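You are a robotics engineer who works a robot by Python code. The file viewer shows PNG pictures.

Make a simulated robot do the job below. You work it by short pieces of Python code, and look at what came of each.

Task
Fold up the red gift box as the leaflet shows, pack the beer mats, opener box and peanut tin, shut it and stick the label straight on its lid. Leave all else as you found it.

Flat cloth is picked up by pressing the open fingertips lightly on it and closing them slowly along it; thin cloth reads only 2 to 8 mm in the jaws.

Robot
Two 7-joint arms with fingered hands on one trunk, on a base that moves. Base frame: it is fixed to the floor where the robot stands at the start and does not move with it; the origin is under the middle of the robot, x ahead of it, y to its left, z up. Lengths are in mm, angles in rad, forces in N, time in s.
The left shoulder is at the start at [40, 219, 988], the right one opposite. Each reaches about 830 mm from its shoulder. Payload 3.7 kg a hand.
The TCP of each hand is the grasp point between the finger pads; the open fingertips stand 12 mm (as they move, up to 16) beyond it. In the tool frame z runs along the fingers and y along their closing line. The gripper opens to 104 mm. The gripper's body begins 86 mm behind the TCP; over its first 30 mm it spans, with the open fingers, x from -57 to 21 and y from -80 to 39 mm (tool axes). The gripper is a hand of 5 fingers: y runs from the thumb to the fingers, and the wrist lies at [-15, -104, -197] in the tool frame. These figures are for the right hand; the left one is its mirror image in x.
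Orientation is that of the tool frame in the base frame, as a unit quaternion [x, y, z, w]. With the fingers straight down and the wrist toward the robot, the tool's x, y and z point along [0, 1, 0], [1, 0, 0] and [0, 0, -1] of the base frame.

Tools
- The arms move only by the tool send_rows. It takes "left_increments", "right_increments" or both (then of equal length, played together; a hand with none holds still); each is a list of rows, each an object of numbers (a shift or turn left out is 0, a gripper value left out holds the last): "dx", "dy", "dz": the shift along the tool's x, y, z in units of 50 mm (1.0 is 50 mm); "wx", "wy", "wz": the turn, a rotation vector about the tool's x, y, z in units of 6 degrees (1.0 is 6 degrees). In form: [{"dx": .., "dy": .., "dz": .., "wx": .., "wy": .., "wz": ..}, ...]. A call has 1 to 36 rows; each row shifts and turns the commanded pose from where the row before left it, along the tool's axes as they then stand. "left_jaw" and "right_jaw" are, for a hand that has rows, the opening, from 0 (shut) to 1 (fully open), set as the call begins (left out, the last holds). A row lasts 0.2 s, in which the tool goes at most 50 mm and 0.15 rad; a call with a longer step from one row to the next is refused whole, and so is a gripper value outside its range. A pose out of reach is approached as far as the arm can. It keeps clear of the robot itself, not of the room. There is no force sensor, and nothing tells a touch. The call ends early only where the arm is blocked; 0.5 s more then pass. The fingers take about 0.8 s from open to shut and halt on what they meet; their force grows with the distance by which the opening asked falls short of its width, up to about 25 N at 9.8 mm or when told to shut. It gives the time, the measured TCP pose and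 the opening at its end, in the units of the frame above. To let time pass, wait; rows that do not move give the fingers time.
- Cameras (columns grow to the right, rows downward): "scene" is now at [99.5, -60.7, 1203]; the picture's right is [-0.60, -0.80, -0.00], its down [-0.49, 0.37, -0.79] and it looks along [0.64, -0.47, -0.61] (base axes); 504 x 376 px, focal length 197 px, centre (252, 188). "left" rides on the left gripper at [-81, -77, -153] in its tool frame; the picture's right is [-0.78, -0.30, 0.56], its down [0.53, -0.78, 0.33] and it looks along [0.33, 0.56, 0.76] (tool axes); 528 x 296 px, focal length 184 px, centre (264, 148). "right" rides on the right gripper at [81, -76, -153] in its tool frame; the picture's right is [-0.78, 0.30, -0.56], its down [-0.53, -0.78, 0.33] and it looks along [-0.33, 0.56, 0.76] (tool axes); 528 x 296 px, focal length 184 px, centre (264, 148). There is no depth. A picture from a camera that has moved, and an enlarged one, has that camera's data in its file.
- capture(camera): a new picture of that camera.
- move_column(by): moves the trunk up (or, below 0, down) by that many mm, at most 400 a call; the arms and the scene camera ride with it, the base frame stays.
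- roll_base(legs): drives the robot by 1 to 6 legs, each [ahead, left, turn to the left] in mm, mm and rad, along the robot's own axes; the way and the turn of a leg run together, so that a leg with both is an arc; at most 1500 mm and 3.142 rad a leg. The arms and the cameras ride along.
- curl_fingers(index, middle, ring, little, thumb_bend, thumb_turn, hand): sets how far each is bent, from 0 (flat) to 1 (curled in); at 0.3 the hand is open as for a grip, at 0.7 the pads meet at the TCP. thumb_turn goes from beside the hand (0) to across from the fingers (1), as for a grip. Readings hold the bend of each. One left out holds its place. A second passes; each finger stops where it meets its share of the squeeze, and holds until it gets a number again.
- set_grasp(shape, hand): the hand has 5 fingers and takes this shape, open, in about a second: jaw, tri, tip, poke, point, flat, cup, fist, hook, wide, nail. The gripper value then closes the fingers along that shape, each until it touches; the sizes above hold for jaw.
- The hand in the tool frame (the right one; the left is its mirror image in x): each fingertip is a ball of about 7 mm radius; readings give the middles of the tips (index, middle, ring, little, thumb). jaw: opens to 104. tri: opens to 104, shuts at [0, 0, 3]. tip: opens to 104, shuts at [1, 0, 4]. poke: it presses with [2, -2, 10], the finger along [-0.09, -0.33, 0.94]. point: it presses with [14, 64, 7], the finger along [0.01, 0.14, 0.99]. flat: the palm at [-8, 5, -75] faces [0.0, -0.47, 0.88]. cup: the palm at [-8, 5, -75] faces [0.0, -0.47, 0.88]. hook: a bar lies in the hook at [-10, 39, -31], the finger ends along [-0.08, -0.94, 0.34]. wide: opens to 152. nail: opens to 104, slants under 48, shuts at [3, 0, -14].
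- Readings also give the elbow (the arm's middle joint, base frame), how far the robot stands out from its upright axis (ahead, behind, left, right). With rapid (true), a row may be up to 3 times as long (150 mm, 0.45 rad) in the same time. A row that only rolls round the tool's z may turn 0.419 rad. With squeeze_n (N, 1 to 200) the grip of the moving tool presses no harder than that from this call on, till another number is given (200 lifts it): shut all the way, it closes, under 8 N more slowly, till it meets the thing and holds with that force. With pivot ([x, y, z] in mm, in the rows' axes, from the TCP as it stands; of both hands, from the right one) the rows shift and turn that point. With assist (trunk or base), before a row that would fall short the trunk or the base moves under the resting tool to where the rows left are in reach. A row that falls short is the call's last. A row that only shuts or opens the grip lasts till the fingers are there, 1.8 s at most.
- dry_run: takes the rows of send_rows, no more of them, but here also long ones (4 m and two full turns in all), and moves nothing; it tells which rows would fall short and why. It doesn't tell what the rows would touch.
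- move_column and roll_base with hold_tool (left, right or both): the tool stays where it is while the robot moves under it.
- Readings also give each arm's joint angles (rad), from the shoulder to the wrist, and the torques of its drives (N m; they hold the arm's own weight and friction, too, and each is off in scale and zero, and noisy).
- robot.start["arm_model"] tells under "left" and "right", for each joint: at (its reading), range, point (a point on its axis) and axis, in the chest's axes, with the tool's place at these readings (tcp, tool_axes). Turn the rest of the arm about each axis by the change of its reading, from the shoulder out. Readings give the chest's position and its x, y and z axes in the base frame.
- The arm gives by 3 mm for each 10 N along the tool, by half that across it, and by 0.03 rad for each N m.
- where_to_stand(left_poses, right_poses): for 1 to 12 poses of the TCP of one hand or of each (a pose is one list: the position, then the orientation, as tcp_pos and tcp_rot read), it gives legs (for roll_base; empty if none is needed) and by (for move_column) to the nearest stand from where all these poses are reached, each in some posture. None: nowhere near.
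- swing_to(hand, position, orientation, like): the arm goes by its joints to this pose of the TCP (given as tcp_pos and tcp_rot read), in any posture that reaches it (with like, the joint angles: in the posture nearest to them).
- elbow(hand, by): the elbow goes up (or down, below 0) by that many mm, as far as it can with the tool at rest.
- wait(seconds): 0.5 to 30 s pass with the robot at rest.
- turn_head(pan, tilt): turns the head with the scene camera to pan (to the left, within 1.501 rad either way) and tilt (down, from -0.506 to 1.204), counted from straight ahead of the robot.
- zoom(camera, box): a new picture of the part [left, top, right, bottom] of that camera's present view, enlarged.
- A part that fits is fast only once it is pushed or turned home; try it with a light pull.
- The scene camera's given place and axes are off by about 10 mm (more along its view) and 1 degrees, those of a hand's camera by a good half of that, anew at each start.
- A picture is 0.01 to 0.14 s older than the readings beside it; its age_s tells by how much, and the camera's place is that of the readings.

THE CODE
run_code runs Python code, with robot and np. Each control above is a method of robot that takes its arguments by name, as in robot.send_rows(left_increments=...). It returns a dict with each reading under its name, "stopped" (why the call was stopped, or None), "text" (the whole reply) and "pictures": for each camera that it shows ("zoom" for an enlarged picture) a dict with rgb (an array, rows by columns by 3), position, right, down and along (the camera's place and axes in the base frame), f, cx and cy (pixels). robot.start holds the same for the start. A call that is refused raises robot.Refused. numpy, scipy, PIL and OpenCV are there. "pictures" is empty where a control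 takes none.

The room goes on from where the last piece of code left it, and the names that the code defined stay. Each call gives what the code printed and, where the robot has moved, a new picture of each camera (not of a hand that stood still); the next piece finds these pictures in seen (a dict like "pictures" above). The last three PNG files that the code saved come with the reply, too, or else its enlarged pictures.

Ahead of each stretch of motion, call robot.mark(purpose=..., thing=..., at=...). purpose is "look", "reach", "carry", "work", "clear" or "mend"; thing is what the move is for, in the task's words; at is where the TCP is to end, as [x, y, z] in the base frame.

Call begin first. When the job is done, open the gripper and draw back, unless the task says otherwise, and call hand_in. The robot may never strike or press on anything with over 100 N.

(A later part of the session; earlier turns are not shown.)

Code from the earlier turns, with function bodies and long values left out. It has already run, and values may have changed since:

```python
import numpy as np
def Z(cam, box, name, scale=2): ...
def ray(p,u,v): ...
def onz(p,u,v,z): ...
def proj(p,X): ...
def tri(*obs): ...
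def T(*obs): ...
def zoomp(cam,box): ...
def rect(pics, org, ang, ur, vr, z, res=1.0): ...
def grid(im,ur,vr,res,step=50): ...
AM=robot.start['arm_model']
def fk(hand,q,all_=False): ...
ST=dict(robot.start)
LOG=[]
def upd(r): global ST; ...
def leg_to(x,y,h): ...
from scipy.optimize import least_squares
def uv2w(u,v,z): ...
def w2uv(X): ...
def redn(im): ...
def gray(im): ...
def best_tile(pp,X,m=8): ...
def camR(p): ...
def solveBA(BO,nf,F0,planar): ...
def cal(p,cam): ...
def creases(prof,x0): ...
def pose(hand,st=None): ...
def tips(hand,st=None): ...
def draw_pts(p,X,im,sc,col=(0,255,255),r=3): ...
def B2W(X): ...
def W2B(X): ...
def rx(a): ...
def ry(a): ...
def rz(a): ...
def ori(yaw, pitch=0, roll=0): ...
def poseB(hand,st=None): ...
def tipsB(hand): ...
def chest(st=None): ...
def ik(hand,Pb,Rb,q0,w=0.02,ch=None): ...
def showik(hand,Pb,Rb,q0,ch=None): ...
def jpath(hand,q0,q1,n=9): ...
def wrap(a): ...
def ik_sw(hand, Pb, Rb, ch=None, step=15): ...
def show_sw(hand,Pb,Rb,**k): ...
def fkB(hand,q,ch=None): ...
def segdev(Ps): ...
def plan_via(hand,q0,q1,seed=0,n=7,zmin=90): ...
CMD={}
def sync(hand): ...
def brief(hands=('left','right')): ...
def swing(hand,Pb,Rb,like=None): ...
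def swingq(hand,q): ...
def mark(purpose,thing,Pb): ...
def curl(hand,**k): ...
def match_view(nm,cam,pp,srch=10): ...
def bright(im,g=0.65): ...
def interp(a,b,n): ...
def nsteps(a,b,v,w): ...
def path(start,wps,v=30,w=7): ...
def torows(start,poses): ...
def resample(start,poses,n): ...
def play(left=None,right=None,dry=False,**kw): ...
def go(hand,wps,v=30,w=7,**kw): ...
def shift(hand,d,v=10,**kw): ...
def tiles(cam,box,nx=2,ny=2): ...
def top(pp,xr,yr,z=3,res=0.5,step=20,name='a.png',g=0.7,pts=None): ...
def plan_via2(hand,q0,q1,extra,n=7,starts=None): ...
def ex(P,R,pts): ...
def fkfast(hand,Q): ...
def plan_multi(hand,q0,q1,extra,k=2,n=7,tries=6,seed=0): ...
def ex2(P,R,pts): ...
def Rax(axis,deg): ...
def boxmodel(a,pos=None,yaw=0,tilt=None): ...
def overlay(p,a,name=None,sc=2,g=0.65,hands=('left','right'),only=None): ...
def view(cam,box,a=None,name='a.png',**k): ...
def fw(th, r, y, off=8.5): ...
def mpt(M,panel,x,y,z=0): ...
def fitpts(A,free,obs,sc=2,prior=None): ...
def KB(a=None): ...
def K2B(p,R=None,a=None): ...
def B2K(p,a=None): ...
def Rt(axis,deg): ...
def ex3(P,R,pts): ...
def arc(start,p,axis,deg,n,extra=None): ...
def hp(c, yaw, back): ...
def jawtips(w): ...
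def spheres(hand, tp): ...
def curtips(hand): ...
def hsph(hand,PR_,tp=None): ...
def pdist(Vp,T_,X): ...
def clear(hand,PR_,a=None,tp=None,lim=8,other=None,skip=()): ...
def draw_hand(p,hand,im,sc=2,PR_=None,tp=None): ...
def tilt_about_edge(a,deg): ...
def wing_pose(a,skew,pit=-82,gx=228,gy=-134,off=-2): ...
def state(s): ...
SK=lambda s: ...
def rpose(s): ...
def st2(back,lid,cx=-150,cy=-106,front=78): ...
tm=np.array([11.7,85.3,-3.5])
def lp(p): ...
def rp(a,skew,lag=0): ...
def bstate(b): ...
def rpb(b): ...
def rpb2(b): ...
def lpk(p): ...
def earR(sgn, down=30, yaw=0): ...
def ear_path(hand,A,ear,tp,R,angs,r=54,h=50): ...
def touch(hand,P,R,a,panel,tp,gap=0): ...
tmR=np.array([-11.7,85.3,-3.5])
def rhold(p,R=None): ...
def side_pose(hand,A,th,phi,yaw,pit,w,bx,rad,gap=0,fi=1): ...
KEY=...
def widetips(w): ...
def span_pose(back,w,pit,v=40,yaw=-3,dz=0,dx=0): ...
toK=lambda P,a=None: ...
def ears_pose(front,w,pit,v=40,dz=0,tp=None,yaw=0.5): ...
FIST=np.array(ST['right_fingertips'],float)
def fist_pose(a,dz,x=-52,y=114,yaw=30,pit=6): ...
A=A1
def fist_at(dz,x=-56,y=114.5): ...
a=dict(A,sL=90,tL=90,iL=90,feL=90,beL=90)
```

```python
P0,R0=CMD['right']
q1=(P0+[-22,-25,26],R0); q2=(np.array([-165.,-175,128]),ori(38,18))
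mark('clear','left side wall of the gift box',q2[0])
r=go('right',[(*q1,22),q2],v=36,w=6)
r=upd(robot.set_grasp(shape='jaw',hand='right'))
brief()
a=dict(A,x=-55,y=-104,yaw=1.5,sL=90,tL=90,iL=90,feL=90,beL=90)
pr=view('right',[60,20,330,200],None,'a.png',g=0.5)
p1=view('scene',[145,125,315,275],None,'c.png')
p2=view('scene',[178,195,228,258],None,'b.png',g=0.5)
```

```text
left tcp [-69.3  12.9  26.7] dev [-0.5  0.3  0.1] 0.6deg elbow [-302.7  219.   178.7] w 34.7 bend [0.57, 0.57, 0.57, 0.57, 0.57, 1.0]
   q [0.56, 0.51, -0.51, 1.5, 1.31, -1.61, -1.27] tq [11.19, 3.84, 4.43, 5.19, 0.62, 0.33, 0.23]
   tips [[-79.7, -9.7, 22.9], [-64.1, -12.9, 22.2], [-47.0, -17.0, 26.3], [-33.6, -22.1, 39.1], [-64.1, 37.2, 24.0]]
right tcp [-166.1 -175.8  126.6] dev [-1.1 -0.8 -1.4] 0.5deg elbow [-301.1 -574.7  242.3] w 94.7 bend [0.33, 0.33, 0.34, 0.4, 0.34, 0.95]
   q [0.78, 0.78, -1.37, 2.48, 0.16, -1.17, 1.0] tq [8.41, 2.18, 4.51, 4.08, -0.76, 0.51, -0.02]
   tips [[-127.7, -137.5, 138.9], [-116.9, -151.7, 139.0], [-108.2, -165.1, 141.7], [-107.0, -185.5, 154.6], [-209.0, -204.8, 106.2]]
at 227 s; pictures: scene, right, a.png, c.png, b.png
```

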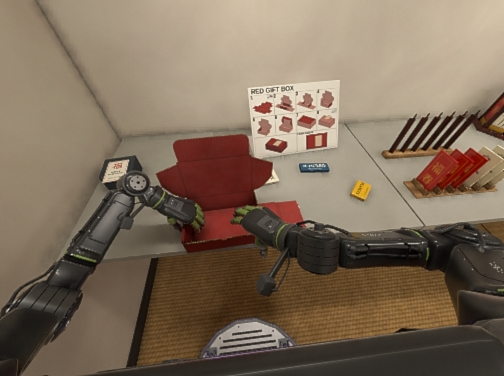

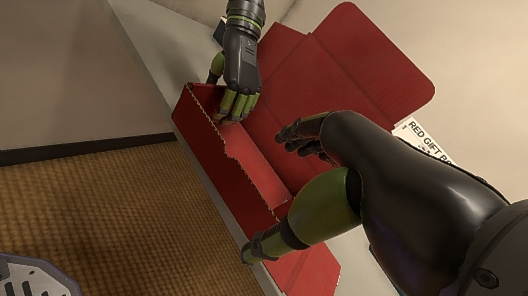

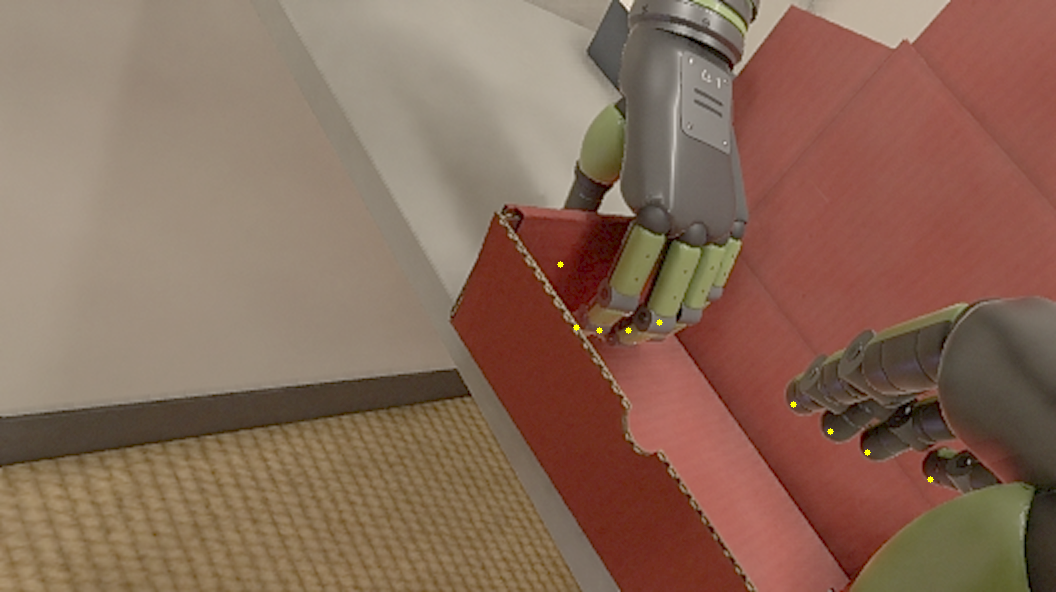

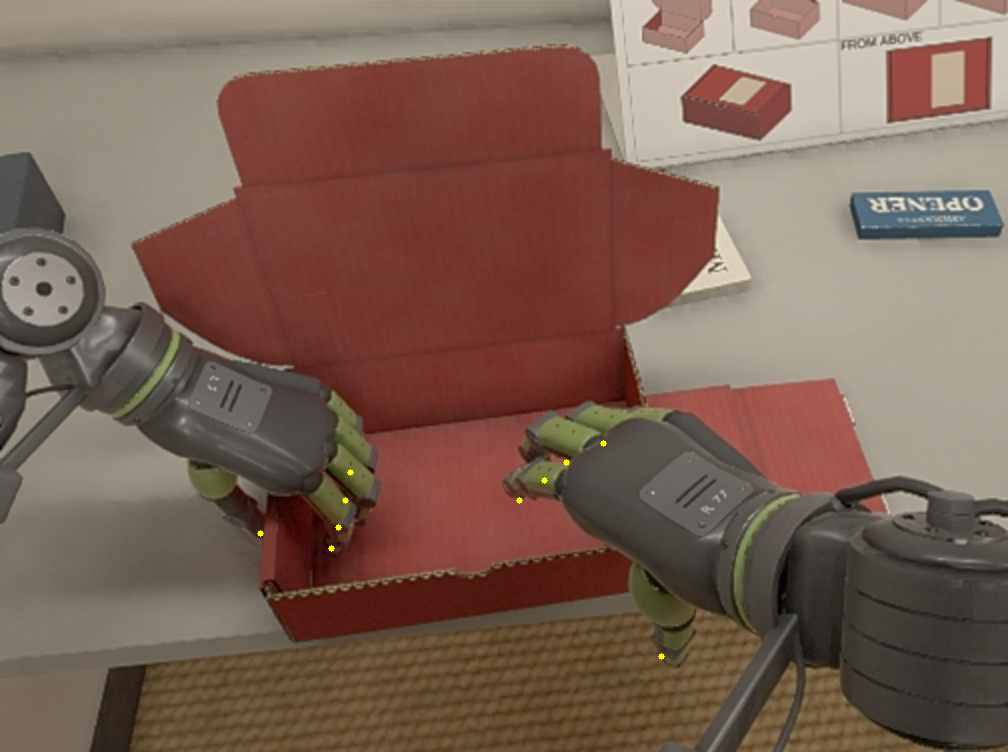

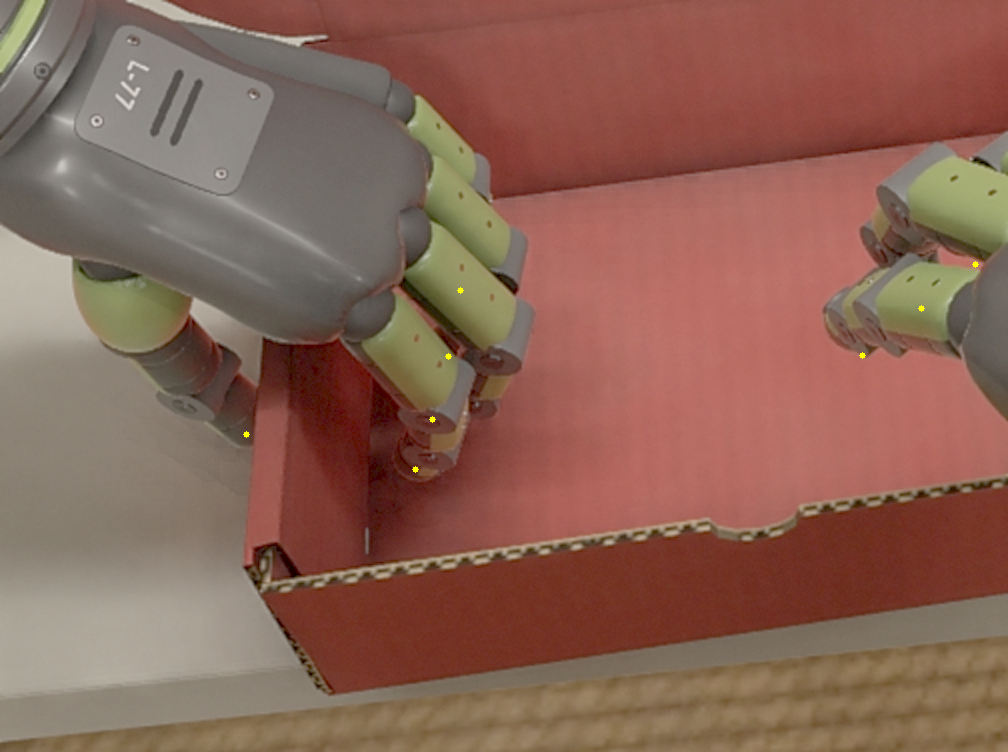

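```python
p2=view('scene',[182,226,206,254],None,'b.png',g=0.45)
pr2=view('right',[175,70,235,130],None,'a.png',g=0.45)
pl2=view('left',[255,85,335,165],None,'c.png',g=0.45)
```

```text
at 230 s; pictures: b.png, a.png, c.png
```

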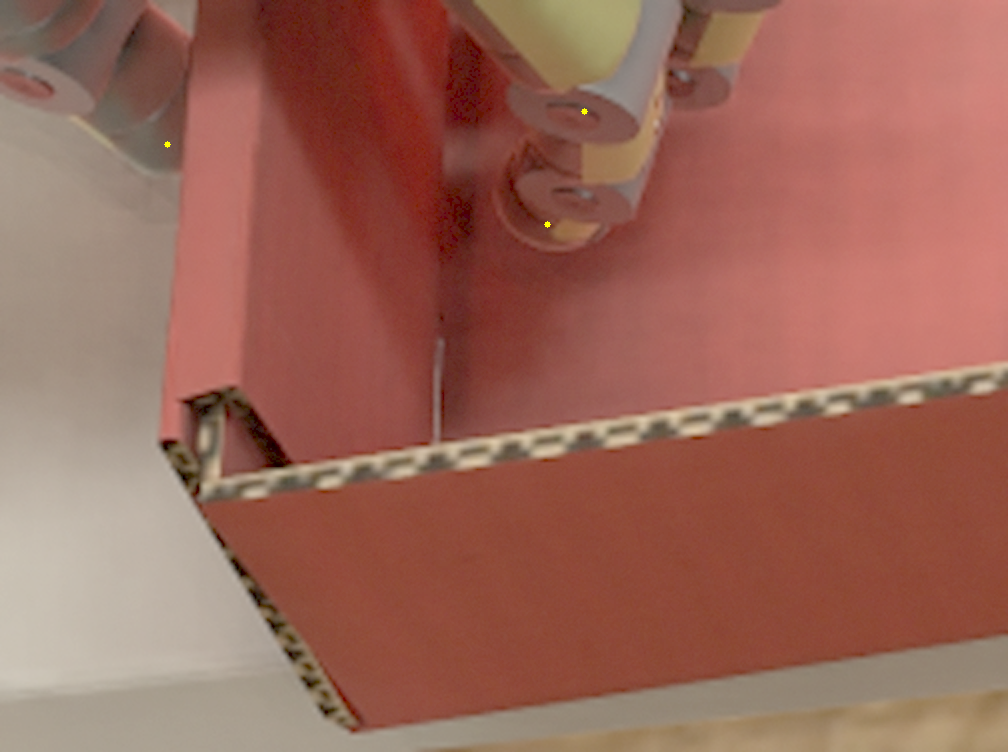

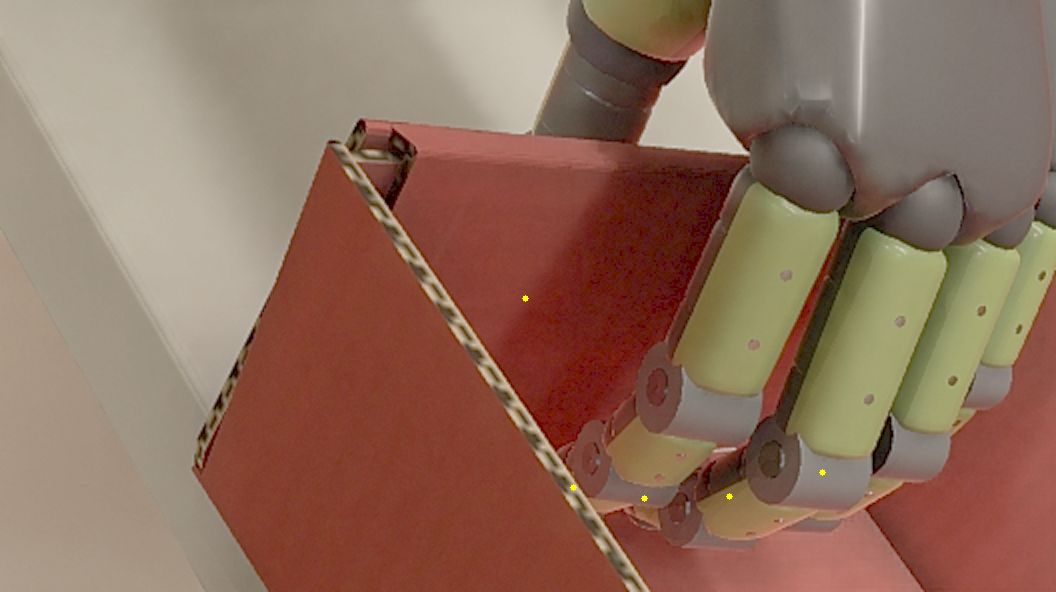

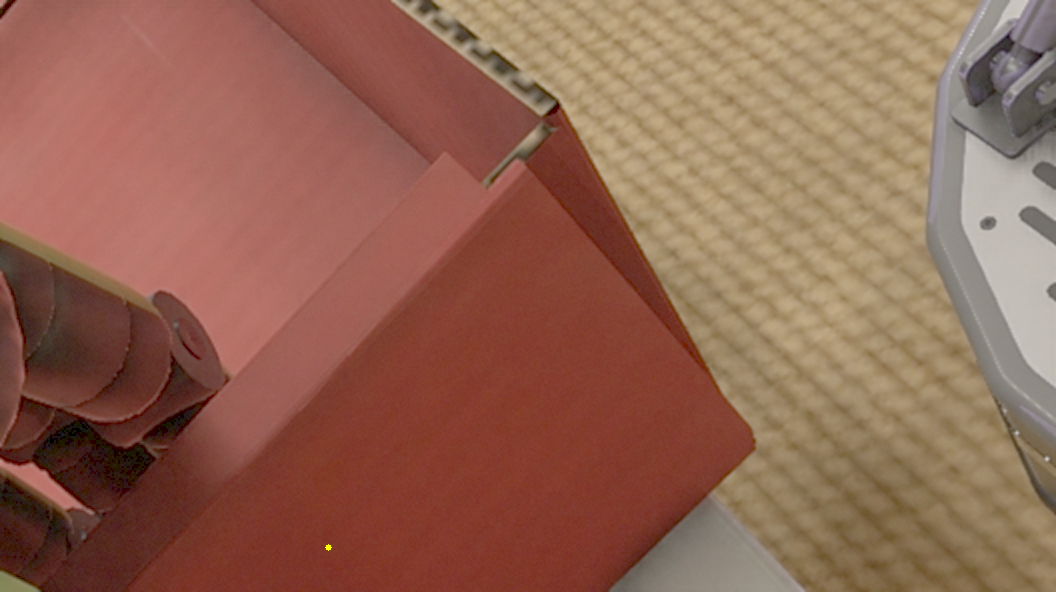

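```python
def fit3(A,free,obs,sc=2):
    def f(x):
        a=dict(A); a.update(zip(free,x)); M=boxmodel(a); r=[]
        for p,panel,bx,by,bz,u,v in obs:
            X=B2W(mpt(M,panel,bx,by,bz)); d=(X-p['position'])@p['along']
            r+=list((proj(p,X)[0]-np.array([u,v])/sc)*d/p['f'])
        r+=[(x[i]-A.get(k,0))/100 for i,k in enumerate(free)]
        return np.array(r)
    s=least_squares(f,[A.get(k,0.) for k in free]); a=dict(A); a.update(zip(free,[float(round(v,1)) for v in s.x]))
    print({k:a[k] for k in free},'res',np.round(np.hypot(s.fun[:2*len(obs):2],s.fun[1:2*len(obs):2]),1).tolist()); return a
a0=dict(A,x=-55,y=-104,yaw=1.5,sL=90,tL=75,iL=105,feL=90,beL=90,front=84)
aL=fit3(a0,['x','y','z','sL','tL','front'],[(pl2,'sL',-77,196,-1.5,526,163),(pl2,'tL',-73.5,196.5,-1.5,486,187),(pl2,'tL',-73.5,203.5,-1.5,445,152),(pl2,'sL',-77,120,-1.5,755,445),(pl2,'front',-152,116.5,-1.5,560,104)])
aS=fit3(a0,['x','y','sL','tL','iL','front'],[(p2,'sL',-77,196,-1.5,161,441),(p2,'tL',-73.5,196.5,-1.5,180,399),(p2,'tL',-73.5,203.5,-1.5,236,386),(p2,'sL',-77,120,-1.5,336,722),(p2,'front',-152,116.5,-1.5,203,499),(p2,'iL',-29,279.5,-1.5,441,340),(p2,'front',-76,116.5,-1.5,358,730)])
for a_ in (aL,aS):
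    M=boxmodel(a_); print(toK(mpt(M,'iL',-40,281),a_)-[0,0,a_['z']+1.5],toK(mpt(M,'iL',-40,203.5),a_)-[0,0,a_['z']+1.5])
```

```text
{'x': -56.2, 'y': -105.1, 'z': 0.8, 'sL': 90.9, 'tL': 88.2, 'front': 84.5} res [1.2, 0.6, 0.3, 0.6, 0.1]
{'x': -52.0, 'y': -103.2, 'sL': 90.5, 'tL': 77.6, 'iL': 102.2, 'front': 84.7} res [0.5, 0.4, 0.4, 1.3, 0.6, 0.0, 1.6]
[-40.  130.2   0.9] [-40.  111.3  76.1]
[-40.  112.4   0. ] [-40.  112.   77.5]
at 230 s; pictures: none, as the robot has not moved
```

```python
A.update(x=-54,y=-104,z=1.5,yaw=1.5,front=84.5,back=85,sL=90,tL=87,iL=93,feL=90,beL=90)
tp=jawtips(104); Rp=rz(A['yaw'])@ori(30,12)
def pull(x,z,y=-78): return K2B((x,y,z),a=A)-Rp@tp[0],Rp
oth=hsph('left',poseB('left'))[0]
W=[pull(-58,100),pull(-60,64),pull(-112,64),pull(-108,104,-84)]
for q in path(CMD['right'],W[:2],v=20): print(q[0].round(),clear('right',q,A,tp,lim=7,other=oth))
play(right=path(CMD['right'],W,v=20),dry=True)
for k in KEY[:1]:
    s=side_pose('right',dict(A,x=-80,yaw=-6),*k); print(s[0])
print(ST['right_joint angles'])
```

```text
[-162. -190.  116.] {}
[-159. -204.  103.] {}
[-157. -219.   91.] {}
[-158. -219.   73.] {'feR:ring_tip': -1}
[-159. -219.   55.] {'feR:middle': 6, 'feR:ring_tip': -8, 'feR:ring': -7}
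right hand would fall short: row 10, 11 (row 10: joint 4 at its end (1 is at the shoulder); short by 8.0 mm and 0.0 rad; the last pose is in reach with the trunk moved by -350.0 mm; with assist the robot looks for a place from which the rows are in reach)
right fingertips at the last pose, as now bent (base frame): [[386.0, -326.0, 884.0], [389.0, -343.0, 882.0], [393.0, -358.0, 886.0], [389.0, -375.0, 904.0], [273.0, -356.0, 859.0]]
[-191.4 -337.4  -54. ]
[0.782, 0.784, -1.368, 2.477, 0.155, -1.169, 1.0]
at 232 s; pictures: scene
```

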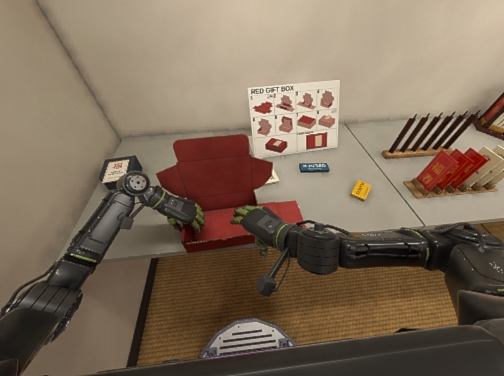

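```python
tp=jawtips(66); Rp=rz(A['yaw'])@ori(22,8)
def pull(x,z,y=-60,R=None):
    R=Rp if R is None else R
    return K2B((x,y,z),a=A)-R@tp[0],R
W=[pull(-50,104),pull(-54,62),pull(-112,62),pull(-104,102,-72)]
for q in path(CMD['right'],W[:2],v=20): print(q[0].round(),clear('right',q,A,tp,lim=7,other=oth))
play(right=path(CMD['right'],W,v=20),dry=True)
q=ST['right_joint angles']
Af=dict(A,x=-82,yaw=-4,y=-108)
for k in KEY:
    s=side_pose('right',Af,*k); q=showik('right',s[0],s[1],q)
```

```text
[-156. -179.  120.] {}
[-146. -183.  112.] {}
[-137. -187.  105.] {}
[-138. -187.   91.] {}
[-140. -187.   77.] {'feR:ring_tip': 6}
[-141. -187.   63.] {'feR:ring_tip': 6, 'feR:little': 5, 'feR:little_tip': -5, 'feR:ring': 6}
every row is in reach
right fingertips at the last pose, as now bent (base frame): [[411.0, -315.0, 887.0], [413.0, -332.0, 885.0], [414.0, -348.0, 890.0], [410.0, -364.0, 908.0], [294.0, -329.0, 871.0]]
right [0.68, 0.7, -2.41, 1.26, -1.67, -1.76, 2.81] err 0.0 0.0 elbow [-325.3 -558.4  206.2] wrist [-356.1 -487.6  -76.9]
right [0.78, 0.79, -2.44, 1.45, -1.7, -1.7, 2.74] err 0.0 0.0 elbow [-320.4 -580.5  234. ] wrist [-357.6 -490.1  -42.6]
right [0.9, 0.88, -2.49, 1.61, -1.74, -1.61, 2.71] err 0.0 0.0 elbow [-317.2 -601.7  267.3] wrist [-350.4 -495.9   -4.4]
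right [1.06, 0.98, -2.55, 1.73, -1.83, -1.46, 2.77] err 0.0 0.0 elbow [-317.2 -620.6  305.1] wrist [-328.5 -507.5   34.6]
right [1.23, 1.05, -2.55, 1.77, -2.01, -1.27, 2.94] err 0.0 0.0 elbow [-320.6 -633.9  339. ] wrist [-284.9 -521.    70.5]
right [1.33, 1.01, -2.55, 1.78, -2.08, -1.2, 2.98] err 10.7 6.5 elbow [-304.5 -627.6  352.4] wrist [-247.3 -508.1   90.6]
right [1.4, 0.92, -2.55, 1.76, -2.1, -1.17, 2.98] err 22.7 14.1 elbow [-276.9 -609.9  360.1] wrist [-209.5 -484.4  103.7]
right [1.44, 0.82, -2.55, 1.73, -2.09, -1.15, 2.98] err 28.7 18.4 elbow [-250.6 -588.1  365.5] wrist [-181.  -456.4  112.7]
right [1.5, 0.79, -2.55, 1.8, -2.04, -1.02, 2.98] err 26.0 16.8 elbow [-243.3 -582.9  377.7] wrist [-175.9 -437.   132.2]
right [1.56, 0.76, -2.55, 1.85, -1.97, -0.86, 2.98] err 22.8 14.9 elbow [-234.2 -574.8  390.8] wrist [-169.1 -417.3  151.9]
right [1.63, 0.72, -2.55, 1.89, -1.9, -0.66, 2.98] err 19.4 12.9 elbow [-224.9 -564.9  408.1] wrist [-160.6 -397.4  175.9]
right [1.7, 0.67, -2.55, 1.92, -1.81, -0.44, 2.98] err 16.0 10.9 elbow [-215.6 -552.4  427.8] wrist [-150.9 -378.   200.9]
right [1.73, 0.63, -2.55, 1.92, -1.77, -0.34, 2.98] err 14.0 9.7 elbow [-208.5 -541.5  435.9] wrist [-144.7 -366.1  209.5]
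right [1.76, 0.57, -2.55, 1.92, -1.71, -0.22, 2.98] err 12.0 8.4 elbow [-200.5 -527.1  446.6] wrist [-137.5 -350.9  220.6]
right [1.78, 0.5, -2.55, 1.89, -1.65, -0.08, 2.98] err 9.5 6.8 elbow [-190.1 -507.2  452.2] wrist [-128.5 -333.1  224.1]
right [1.55, 0.64, -2.17, 1.76, -1.19, 0.41, 2.37] err 0.0 0.0 elbow [-207.9 -541.5  392.8] wrist [ -93.6 -328.6  226.4]
at 234 s; pictures: scene
```

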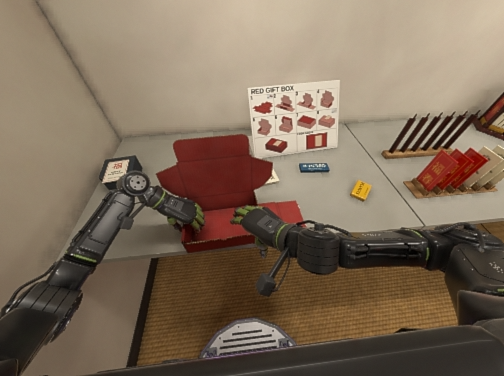

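```python
for L in LOG[52:64]:
    print(L['time'],W2B(L['left_tcp_pos']).round(),L['left_joint angles'])
print(AM['left']['range']); print(AM['left']['axis']); print(AM['right']['axis']); print(AM['left']['at'],AM['right']['at'])
```

```text
137.8 [-150.  -74.  125.] [0.136, 0.459, -0.44, 2.419, 0.457, -1.506, 0.967]
147.9 [ -5. 102.  55.] [0.199, 0.548, 0.019, 1.363, 1.613, -1.068, -0.056]
151.0 [-71. -10.  60.] [-0.037, 0.459, -0.073, 1.796, 1.356, -0.887, 0.232]
153.2 [-82.  39.  60.] [-0.091, 0.531, 0.028, 1.768, 1.506, -0.934, 0.126]
158.5 [-130.   -4.   61.] [-0.25, 0.452, 0.033, 1.969, 1.365, -0.897, 0.206]
160.2 [-161.  116.   68.] [-0.389, 0.588, 0.333, 1.847, 1.738, -1.059, -0.058]
163.5 [-169.  138.  -73.] [-0.094, 0.194, 0.585, 0.859, 2.108, -1.662, -2.234]
166.6 [-151.  122.   62.] [-0.206, 0.38, 0.417, 1.491, 2.142, -1.48, -1.7]
169.7 [-98.   8. 104.] [0.288, 0.442, -0.051, 1.388, 1.965, -1.641, -1.475]
171.2 [-98.  -9.  75.] [0.326, 0.513, -0.222, 1.625, 1.62, -1.511, -1.264]
172.1 [-97.  -8.  78.] [0.358, 0.529, -0.265, 1.667, 1.552, -1.511, -1.197]
173.1 [-92. -12.  82.] [0.37, 0.532, -0.276, 1.696, 1.538, -1.513, -1.173]
[[-1.15192, 2.96706], [-0.40143, 2.56563], [-2.56563, 2.56563], [0.03491, 2.51327], [-2.86234, 2.86234], [-2.00713, 2.00713], [-3.00197, 3.00197]]
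[[0.0, -1.0, 0.0016], [-0.4419, 0.0014, 0.8971], [-0.8885, -0.1389, -0.4374], [0.4586, -0.3065, -0.8341], [0.2938, 0.9381, -0.1832], [0.7918, -0.1315, 0.5965], [-0.6016, 0.0011, 0.7988]]
[[0.0, -1.0, 0.0016], [0.7216, -0.0011, -0.6923], [0.6697, -0.2525, 0.6984], [0.5795, -0.4105, -0.704], [-0.7768, -0.5395, -0.3249], [0.4397, -0.8339, 0.3335], [0.6021, -0.0019, -0.7984]]
[2.02807, 0.13858, -1.25751, 1.88722, -1.66504, 1.89874, -1.43553] [2.37644, 0.25639, 1.13377, 2.22809, 1.20009, 1.77954, 0.58311]
at 234 s; pictures: none, as the robot has not moved
```

```python
for i in (0,3,5,7,9,12,15):
    s=side_pose('right',Af,*KEY[i]); print(i,s[0].round())
    for sw,q,e in ik_sw('right',s[0],s[1],step=20):
        if sw<=75: print('   ',sw,np.round(q,2).tolist(),e.round())
```

```text
0 [-185. -345.  -54.]
    -30 [0.08, -0.34, 1.31, 1.26, -1.7, 1.94, 1.01] [-440. -275.  106.]
    -30 [0.08, -0.34, 1.31, 1.26, 1.44, -1.94, -2.13] [-440. -275.  106.]
    -10 [-0.11, -0.26, 0.96, 1.26, -1.42, 1.72, 1.01] [-492. -297.  100.]
    -10 [-0.11, -0.26, 0.96, 1.26, 1.72, -1.72, -2.13] [-492. -297.  100.]
    10 [-0.25, -0.12, 0.65, 1.26, -1.15, 1.52, 0.95] [-534. -336.  100.]
    10 [-0.25, -0.12, 0.65, 1.26, 1.99, -1.52, -2.19] [-534. -336.  100.]
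    30 [-0.35, 0.05, 0.35, 1.26, -0.86, 1.34, 0.83] [-561. -386.  107.]
    30 [-0.35, 0.05, 0.35, 1.26, 2.28, -1.34, -2.31] [-561. -386.  107.]
    50 [-0.39, 0.24, 0.07, 1.26, -0.53, 1.2, 0.66] [-569. -440.  119.]
    50 [-0.39, 0.24, 0.07, 1.26, 2.61, -1.2, -2.48] [-569. -440.  119.]
    70 [-0.37, 0.44, -0.22, 1.26, -0.17, 1.13, 0.44] [-559. -494.  135.]
3 [-178. -342.   34.]
    -10 [-0.14, -0.32, 0.9, 1.73, -1.52, 1.73, 1.42] [-499. -279.  105.]
    -10 [-0.14, -0.32, 0.9, 1.73, 1.62, -1.73, -1.72] [-499. -279.  105.]
    10 [-0.32, -0.13, 0.62, 1.73, -1.3, 1.45, 1.37] [-553. -333.  105.]
    10 [-0.32, -0.13, 0.62, 1.73, 1.84, -1.45, -1.77] [-553. -333.  105.]
    30 [-0.44, 0.09, 0.38, 1.73, -1.06, 1.2, 1.27] [-588. -399.  118.]
    30 [-0.44, 0.09, 0.38, 1.73, 2.08, -1.2, -1.87] [-588. -399.  118.]
    50 [-0.51, 0.34, 0.16, 1.73, -0.76, 0.98, 1.08] [-599. -470.  141.]
    50 [-0.51, 0.34, 0.16, 1.73, 2.38, -0.98, -2.06] [-599. -470.  141.]
    70 [-0.52, 0.59, -0.08, 1.73, -0.36, 0.84, 0.78] [-586. -538.  172.]
    70 [-0.52, 0.59, -0.08, 1.73, 2.78, -0.84, -2.36] [-586. -538.  172.]
5 [-146. -315.   86.]
    -10 [0.03, -0.13, 0.7, 1.7, 1.6, -1.86, -1.47] [-446. -334.   95.]
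    -10 [0.03, -0.13, 0.7, 1.7, -1.54, 1.86, 1.67] [-446. -334.   95.]
    10 [-0.11, 0.08, 0.45, 1.7, 1.81, -1.59, -1.5] [-487. -397.   95.]
    10 [-0.11, 0.08, 0.45, 1.7, -1.33, 1.59, 1.64] [-487. -397.   95.]
    30 [-0.19, 0.32, 0.22, 1.7, 2.05, -1.33, -1.6] [-510. -466.  112.]
    30 [-0.19, 0.32, 0.22, 1.7, -1.1, 1.33, 1.54] [-510. -466.  112.]
    50 [-0.22, 0.57, -0.01, 1.7, 2.32, -1.11, -1.77] [-512. -533.  145.]
    50 [-0.22, 0.57, -0.01, 1.7, -0.82, 1.11, 1.38] [-512. -533.  145.]
    70 [-0.18, 0.82, -0.28, 1.7, 2.68, -0.95, -2.02] [-492. -590.  190.]
    70 [-0.18, 0.82, -0.28, 1.7, -0.47, 0.95, 1.12] [-492. -590.  190.]
7 [-104. -261.  110.]
    -10 [0.26, -0.03, 0.44, 1.45, 1.6, -1.93, -1.42] [-371. -362.  109.]
    -10 [0.26, -0.03, 0.44, 1.45, -1.54, 1.93, 1.73] [-371. -362.  109.]
    10 [0.2, 0.18, 0.17, 1.45, 1.85, -1.69, -1.45] [-391. -423.  109.]
    10 [0.2, 0.18, 0.17, 1.45, -1.29, 1.69, 1.69] [-391. -423.  109.]
    30 [0.19, 0.4, -0.09, 1.45, 2.1, -1.47, -1.55] [-398. -485.  126.]
    30 [0.19, 0.4, -0.09, 1.45, -1.04, 1.47, 1.59] [-398. -485.  126.]
    50 [0.25, 0.61, -0.39, 1.45, 2.39, -1.28, -1.7] [-390. -540.  160.]
    50 [0.25, 0.61, -0.39, 1.45, -0.76, 1.28, 1.44] [-390. -540.  160.]
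    70 [0.41, 0.8, -0.77, 1.45, 2.72, -1.15, -1.91] [-368. -582.  204.]
    70 [0.41, 0.8, -0.77, 1.45, -0.43, 1.15, 1.23] [-368. -582.  204.]
9 [-101. -222.  105.]
    -10 [0.24, -0.07, 0.32, 1.58, 1.43, -1.85, -1.36] [-376. -347.  107.]
    -10 [0.24, -0.07, 0.32, 1.58, -1.71, 1.85, 1.78] [-376. -347.  107.]
    10 [0.2, 0.16, 0.07, 1.58, 1.67, -1.59, -1.35] [-390. -416.  107.]
    10 [0.2, 0.16, 0.07, 1.58, -1.47, 1.59, 1.79] [-390. -416.  107.]
    30 [0.21, 0.4, -0.19, 1.58, 1.91, -1.34, -1.41] [-391. -483.  127.]
    30 [0.21, 0.4, -0.19, 1.58, -1.23, 1.34, 1.73] [-391. -483.  127.]
    50 [0.3, 0.62, -0.49, 1.58, 2.19, -1.11, -1.54] [-377. -541.  165.]
    50 [0.3, 0.62, -0.49, 1.58, -0.95, 1.11, 1.61] [-377. -541.  165.]
    70 [0.5, 0.81, -0.88, 1.58, 2.54, -0.93, -1.75] [-350. -583.  215.]
    70 [0.5, 0.81, -0.88, 1.58, -0.6, 0.93, 1.39] [-350. -583.  215.]
12 [-100. -206.   68.]
    -10 [0.26, -0.12, 0.16, 1.73, 0.97, -1.87, -1.27] [-370. -330.  111.]
    -10 [0.26, -0.12, 0.16, 1.73, -2.17, 1.87, 1.87] [-370. -330.  111.]
    10 [0.25, 0.14, -0.08, 1.73, 1.21, -1.63, -1.14] [-374. -406.  111.]
    10 [0.25, 0.14, -0.08, 1.73, -1.93, 1.63, 2.0] [-374. -406.  111.]
    30 [0.3, 0.39, -0.33, 1.73, 1.42, -1.36, -1.07] [-365. -478.  134.]
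    30 [0.3, 0.39, -0.33, 1.73, -1.72, 1.36, 2.07] [-365. -478.  134.]
    50 [0.44, 0.61, -0.63, 1.73, 1.63, -1.08, -1.06] [-345. -537.  176.]
    50 [0.44, 0.61, -0.63, 1.73, -1.51, 1.08, 2.08] [-345. -537.  176.]
    70 [0.68, 0.79, -1.03, 1.73, 1.88, -0.81, -1.12] [-315. -577.  234.]
    70 [0.68, 0.79, -1.03, 1.73, -1.26, 0.81, 2.02] [-315. -577.  234.]
15 [-101. -223.   29.]
    -10 [0.28, -0.16, 0.02, 1.76, 0.52, -1.93, -1.28] [-364. -314.  115.]
    -10 [0.28, -0.16, 0.02, 1.76, -2.62, 1.93, 1.86] [-364. -314.  115.]
    10 [0.3, 0.1, -0.21, 1.76, 0.8, -1.76, -1.05] [-357. -391.  115.]
    10 [0.3, 0.1, -0.21, 1.76, -2.34, 1.76, 2.09] [-357. -391.  115.]
    30 [0.39, 0.34, -0.47, 1.76, 1.02, -1.54, -0.88] [-340. -462.  138.]
    30 [0.39, 0.34, -0.47, 1.76, -2.12, 1.54, 2.26] [-340. -462.  138.]
    50 [0.56, 0.55, -0.78, 1.76, 1.21, -1.29, -0.76] [-313. -519.  183.]
    50 [0.56, 0.55, -0.78, 1.76, -1.93, 1.29, 2.38] [-313. -519.  183.]
    70 [0.82, 0.7, -1.17, 1.76, 1.39, -1.02, -0.68] [-280. -554.  243.]
    70 [0.82, 0.7, -1.17, 1.76, -1.75, 1.02, 2.46] [-280. -554.  243.]
at 234 s; pictures: none, as the robot has not moved
```

```python
Rp=rz(A['yaw'])@ori(28,8)
W=[pull(-50,104,-56),pull(-54,65,-56),pull(-118,65,-56),pull(-108,102,-66)]
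for q in path(CMD['right'],W[:2],v=20): print(q[0].round(),clear('right',q,A,tp,lim=5,other=oth))
mark('carry','gift box',W[2][0])
r=go('right',[(*W[0],25),(*W[1],20),(*W[2],13),(*W[3],20)],right_jaw=0.635)
brief()
pr=view('right',[60,20,400,296],None,'a.png',g=0.5)
p1=view('scene',[145,125,335,285],None,'c.png')
```

```text
[-150. -181.  116.] {}
[-135. -186.  105.] {}
[-137. -186.   85.] {}
[-139. -187.   66.] {'feR:little_tip': 0}
left tcp [-69.1  12.7  26.7] dev [-0.4  0.2  0.1] 0.6deg elbow [-304.2  216.3  180.6] w 34.7 bend [0.57, 0.57, 0.57, 0.57, 0.57, 1.0]
   q [0.56, 0.51, -0.51, 1.5, 1.31, -1.61, -1.27] tq [10.64, 3.94, 4.53, 5.37, 0.67, 0.22, 0.2]
   tips [[-79.6, -9.8, 22.9], [-64.0, -13.0, 22.2], [-46.8, -17.1, 26.3], [-33.4, -22.3, 39.1], [-63.9, 37.0, 24.0]]
right tcp [-194.5 -199.   102.4] dev [-2.  -1.  -0.1] 0.7deg elbow [-300.9 -562.2  230.8] w 66.0 bend [0.45, 0.45, 0.45, 0.44, 0.44, 0.99]
   q [0.76, 0.74, -1.4, 2.51, 0.2, -1.43, 1.09] tq [7.28, 1.93, 3.93, 3.78, -0.69, 0.33, 0.03]
   tips [[-162.8, -173.5, 103.7], [-154.6, -189.7, 104.0], [-146.5, -203.0, 107.7], [-138.7, -216.2, 119.5], [-229.6, -218.7, 93.8]]
at 237 s; pictures: scene, right, a.png, c.png
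```

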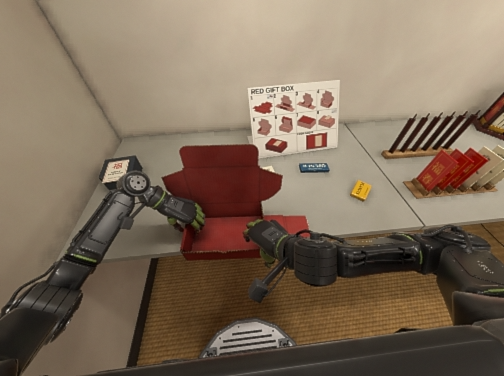

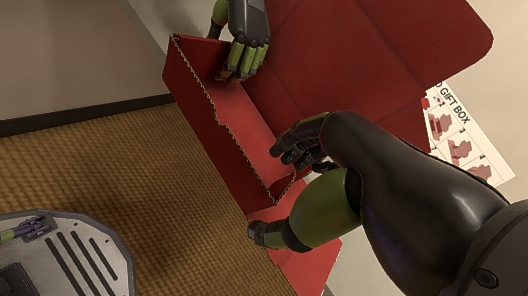

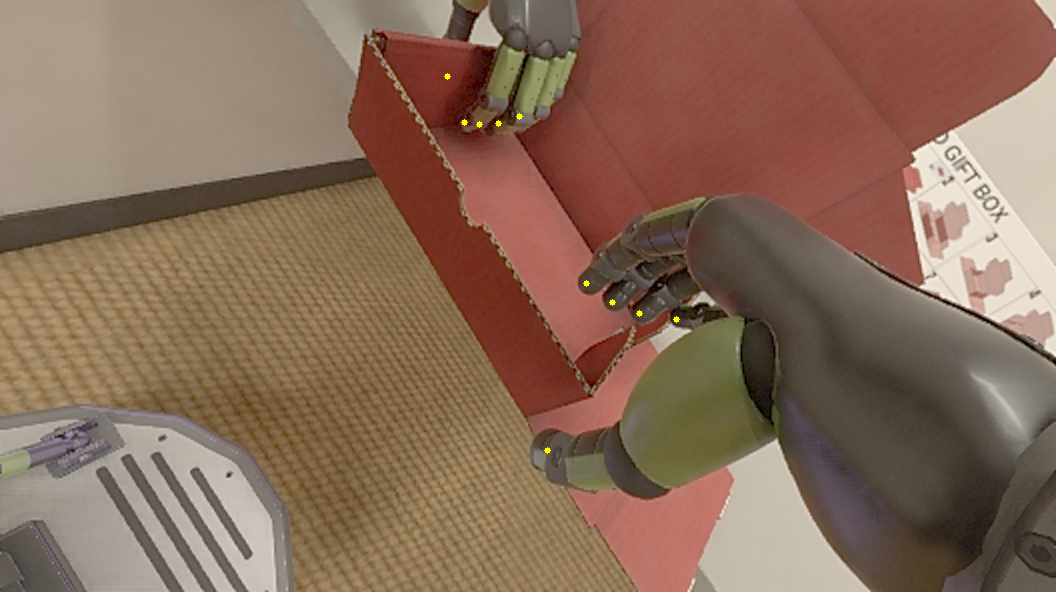

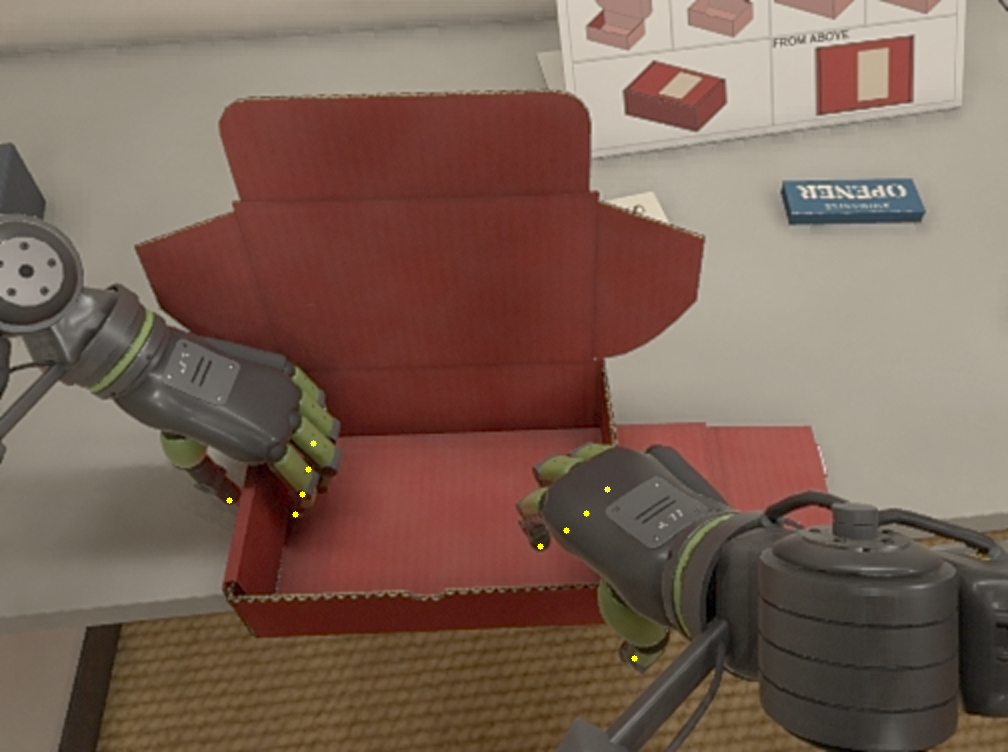

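```python
obs=[(p1,'wR',272,-176,704,238),(p1,'wR',218,-176,696,301),(p1,'wL',218,176,159,308),(p1,'wL',272,176,135,247),(p1,'iR',70.5,-278,810,427),(p1,'back',153,-116.5,606,359),(p1,'front',-152,116.5,229,598),(p1,'front',-76,116.5,254,636),(p1,'sR',77,-196,705,423),
(pr,'front',-152,116.5,367,37),(pr,'front',-76,116.5,348,124),(pr,'front',-152,-116.5,591,394),(pr,'front',-76,-116.5,528,416),(pr,'iR',70.5,-278,733,480)]
a=fitpts(dict(A,x=-88,yaw=-4),['x','y','yaw','front','back'],obs)
A.update({k:a[k] for k in ('x','y','yaw','front','back')})
overlay(pr,A,'a.png'); overlay(p1,A,'c.png')
print(clear('left',poseB('left'),A,lim=15))
print(tm,tmR)
SPR=[side_pose('right',A,*k) for k in KEY]
s0=side_pose('right',A,0,0,40,68,66,-64,35,27)
print(s0[0],clear('right',(s0[0]+[0,0,-5],s0[1]),s0[2],s0[3],lim=12))
for s in SPR: print(s[0].round(),clear('right',s[:2],s[2],s[3],lim=5))
```

```text
{'x': -88.8, 'y': -111.1, 'yaw': -4.4, 'front': 83.8, 'back': 85.0} res [1.0, 0.5, 2.4, 0.5, 1.4, 2.8, 1.9, 5.1, 2.4, 2.2, 6.6, 0.8, 2.4, 2.6]
{'base:ring_tip': 15, 'base:index_tip': 11, 'base:middle_tip': 11, 'feL:index_tip': 8, 'beL:ring_tip': 11, 'beL:index_tip': 7, 'beL:middle_tip': 8, 'wL:palm': 12, 'sL:ring_tip': 15, 'sL:index_tip': 10, 'sL:middle_tip': 12, 'tL:index': 9, 'tL:palm': 14, 'tL:middle': 14, 'tL:little': 12, 'tL:ring': 14, 'iL:index': 9, 'iL:palm': 14, 'iL:middle': 13, 'iL:ring_tip': 7, 'iL:little': 12, 'iL:little_tip': 11, 'iL:ring': 14, 'iL:index_tip': 2, 'iL:middle_tip': 4}
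[11.7 85.3 -3.5] [-11.7  85.3  -3.5]
[-194.6 -347.4  -67. ] {'iR:middle': 8, 'iR:ring': 4}
[-194. -348.  -54.] {'iR:middle': -4, 'iR:little': -1, 'iR:ring': -8}
[-195. -349.  -27.] {'iR:index': 1, 'iR:middle': -6, 'iR:little': 1, 'iR:ring': -9}
[-192. -349.    3.] {'iR:index': -4, 'iR:middle': -8, 'iR:ring': -7, 'iR:index_tip': 0, 'iR:middle_tip': 5}
[-187. -344.   34.] {'iR:index': -7, 'iR:middle': -9, 'iR:ring': -3, 'iR:index_tip': -5, 'iR:middle_tip': 2}
[-174. -334.   62.] {'iR:index': -8, 'iR:middle': -7, 'iR:ring': 1, 'iR:index_tip': -7, 'iR:middle_tip': 0}
[-154. -317.   86.] {'iR:index': -5, 'iR:middle': -1, 'iR:index_tip': -5, 'iR:middle_tip': 0}
[-129. -294.  102.] {'iR:index': 1, 'iR:middle': 2, 'iR:ring_tip': 4, 'iR:index_tip': -2, 'iR:middle_tip': 0}
[-112. -264.  110.] {'iR:ring_tip': 3, 'iR:index_tip': 1, 'iR:middle_tip': 0}
[-110. -244.  111.] {'iR:ring_tip': 4, 'iR:index_tip': 1, 'iR:middle_tip': 0}
[-109. -225.  105.] {'iR:ring_tip': 4, 'iR:index_tip': 1, 'iR:middle_tip': 0}
[-108. -213.   93.] {'sR:thumb_tip': 1, 'iR:ring_tip': 4, 'iR:index_tip': 1, 'iR:middle_tip': 0}
[-107. -210.   79.] {'sR:thumb_tip': 4, 'iR:ring_tip': 4, 'iR:index_tip': 1, 'iR:middle_tip': 0}
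[-107. -209.   68.] {'sR:thumb_tip': 4, 'iR:ring_tip': 4, 'iR:index_tip': 0, 'iR:middle_tip': 0}
[-107. -209.   60.] {'sR:thumb_tip': 4, 'iR:ring_tip': 3, 'iR:index_tip': 0, 'iR:middle_tip': 0}
[-108. -215.   42.] {'sR:thumb_tip': 2, 'iR:ring_tip': 2, 'iR:index_tip': 0, 'iR:middle_tip': 0}
[-109. -226.   29.] {'feR:index': -2, 'feR:middle': 1, 'feR:index_tip': -6, 'feR:middle_tip': 1, 'sR:thumb_tip': 1, 'iR:ring_tip': 1, 'iR:little_tip': 2, 'iR:index_tip': 0, 'iR:middle_tip': 0}
at 237 s; pictures: a.png, c.png
```

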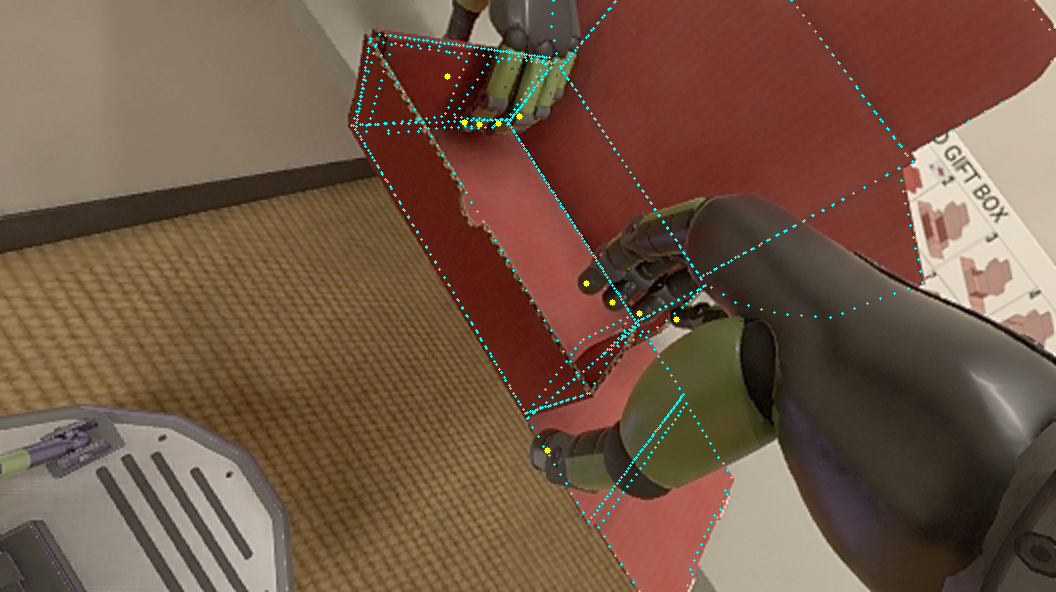

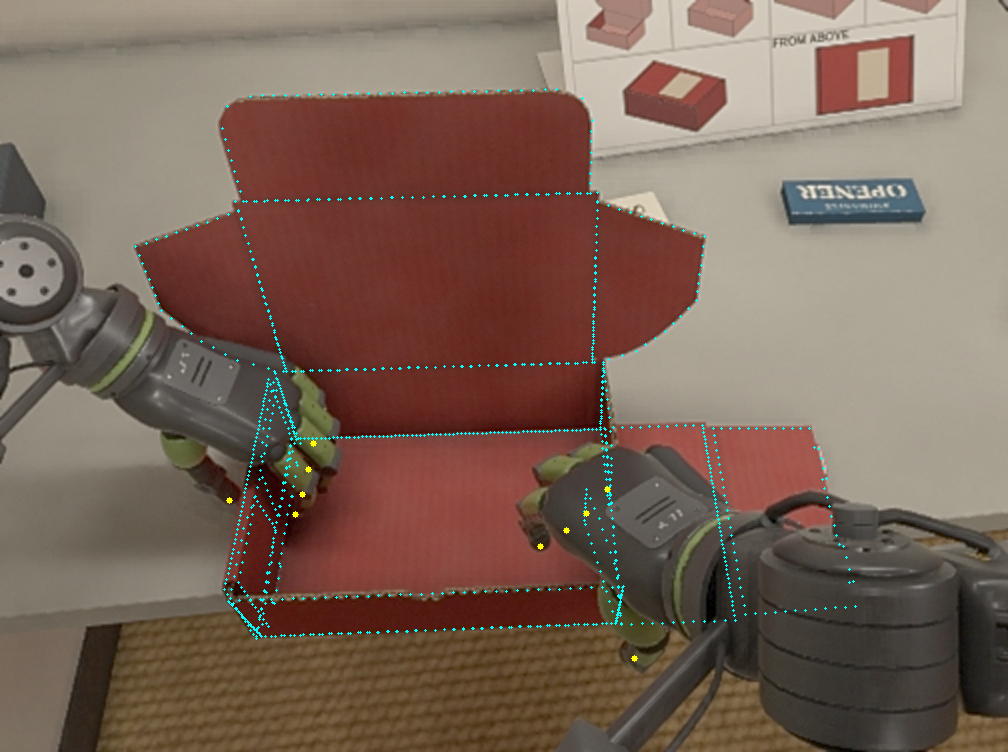

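```python
P0,R0=CMD['left']
up=(P0+[-28,-10,80],ori(-85,0))
FL=FIST.copy(); FL[4]=[19.7,18,-19.6]
RHl=rz(A['yaw'])@ori(-35,2); thL=np.array([-19.7,18,-19.6])
def lhold(z,x=14,y=30): return K2B((x,y,4.5+7.5+z),a=A)-RHl@thL,RHl
wl=path(CMD['left'],[(P0+[-10,-8,32],R0,18),(P0+[-22,-10,68],ori(-95,0),20),up],v=20,w=7)
for q in wl: print(q[0].round(),clear('left',q,A,lim=6,other=hsph('right',poseB('right'))[0]))
tp=jawtips(66); Re=rz(A['yaw'])@ori(62,4)
def earp(y,z,x=-33): return K2B((x,y,z),a=A)-Re@tp[1],Re
wr=path(CMD['right'],[earp(-76,104)],v=20,w=7)
for q in [earp(-76,104),earp(-76,52),earp(-90,52)]: print(q[0].round(),clear('right',q,A,tp,lim=8,other=hsph('left',lhold(0),FL)[0]))
print(clear('left',lhold(0),A,FL,lim=15))
play(left=wl,right=wr,dry=True)
```

```text
[-74.   9.  43.] {}
[-79.   5.  59.] {}
[-85.   4.  77.] {}
[-91.   3.  95.] {}
[-94.   3. 101.] {}
[-97.   3. 107.] {}
[-158. -213.  108.] {}
[-158. -213.   56.] {'feR:little_tip': 2}
[-160. -226.   56.] {'feR:ring_tip': -5, 'feR:little': 8, 'feR:little_tip': 2, 'feR:ring': -3, 'feR:middle_tip': 5}
{'base:index': 2, 'base:middle': 0, 'base:ring': 6, 'base:thumb_tip': 0, 'base:thumb': 3, 'back:palm': 13, 'lid:palm': 14, 'feL:wrist': 14, 'beL:palm': 8, 'beL:little_tip': 13, 'sL:palm': 8, 'sL:wrist': 14, 'tL:palm': 2, 'tL:wrist': 12, 'iL:palm': 2, 'iL:little': 13, 'iL:little_tip': 9, 'iL:wrist': 12, 'table:index': 7, 'table:middle': 4, 'table:ring': 10, 'table:thumb_tip': 4, 'table:thumb': 8}
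every row is in reach
left fingertips at the last pose, as now bent (base frame): [[499.0, -185.0, 882.0], [516.0, -189.0, 882.0], [532.0, -194.0, 885.0], [545.0, -200.0, 898.0], [517.0, -139.0, 883.0]]
right fingertips at the last pose, as now bent (base frame): [[407.0, -318.0, 885.0], [418.0, -331.0, 885.0], [428.0, -343.0, 889.0], [438.0, -355.0, 901.0], [347.0, -372.0, 881.0]]
at 237 s; pictures: scene
```

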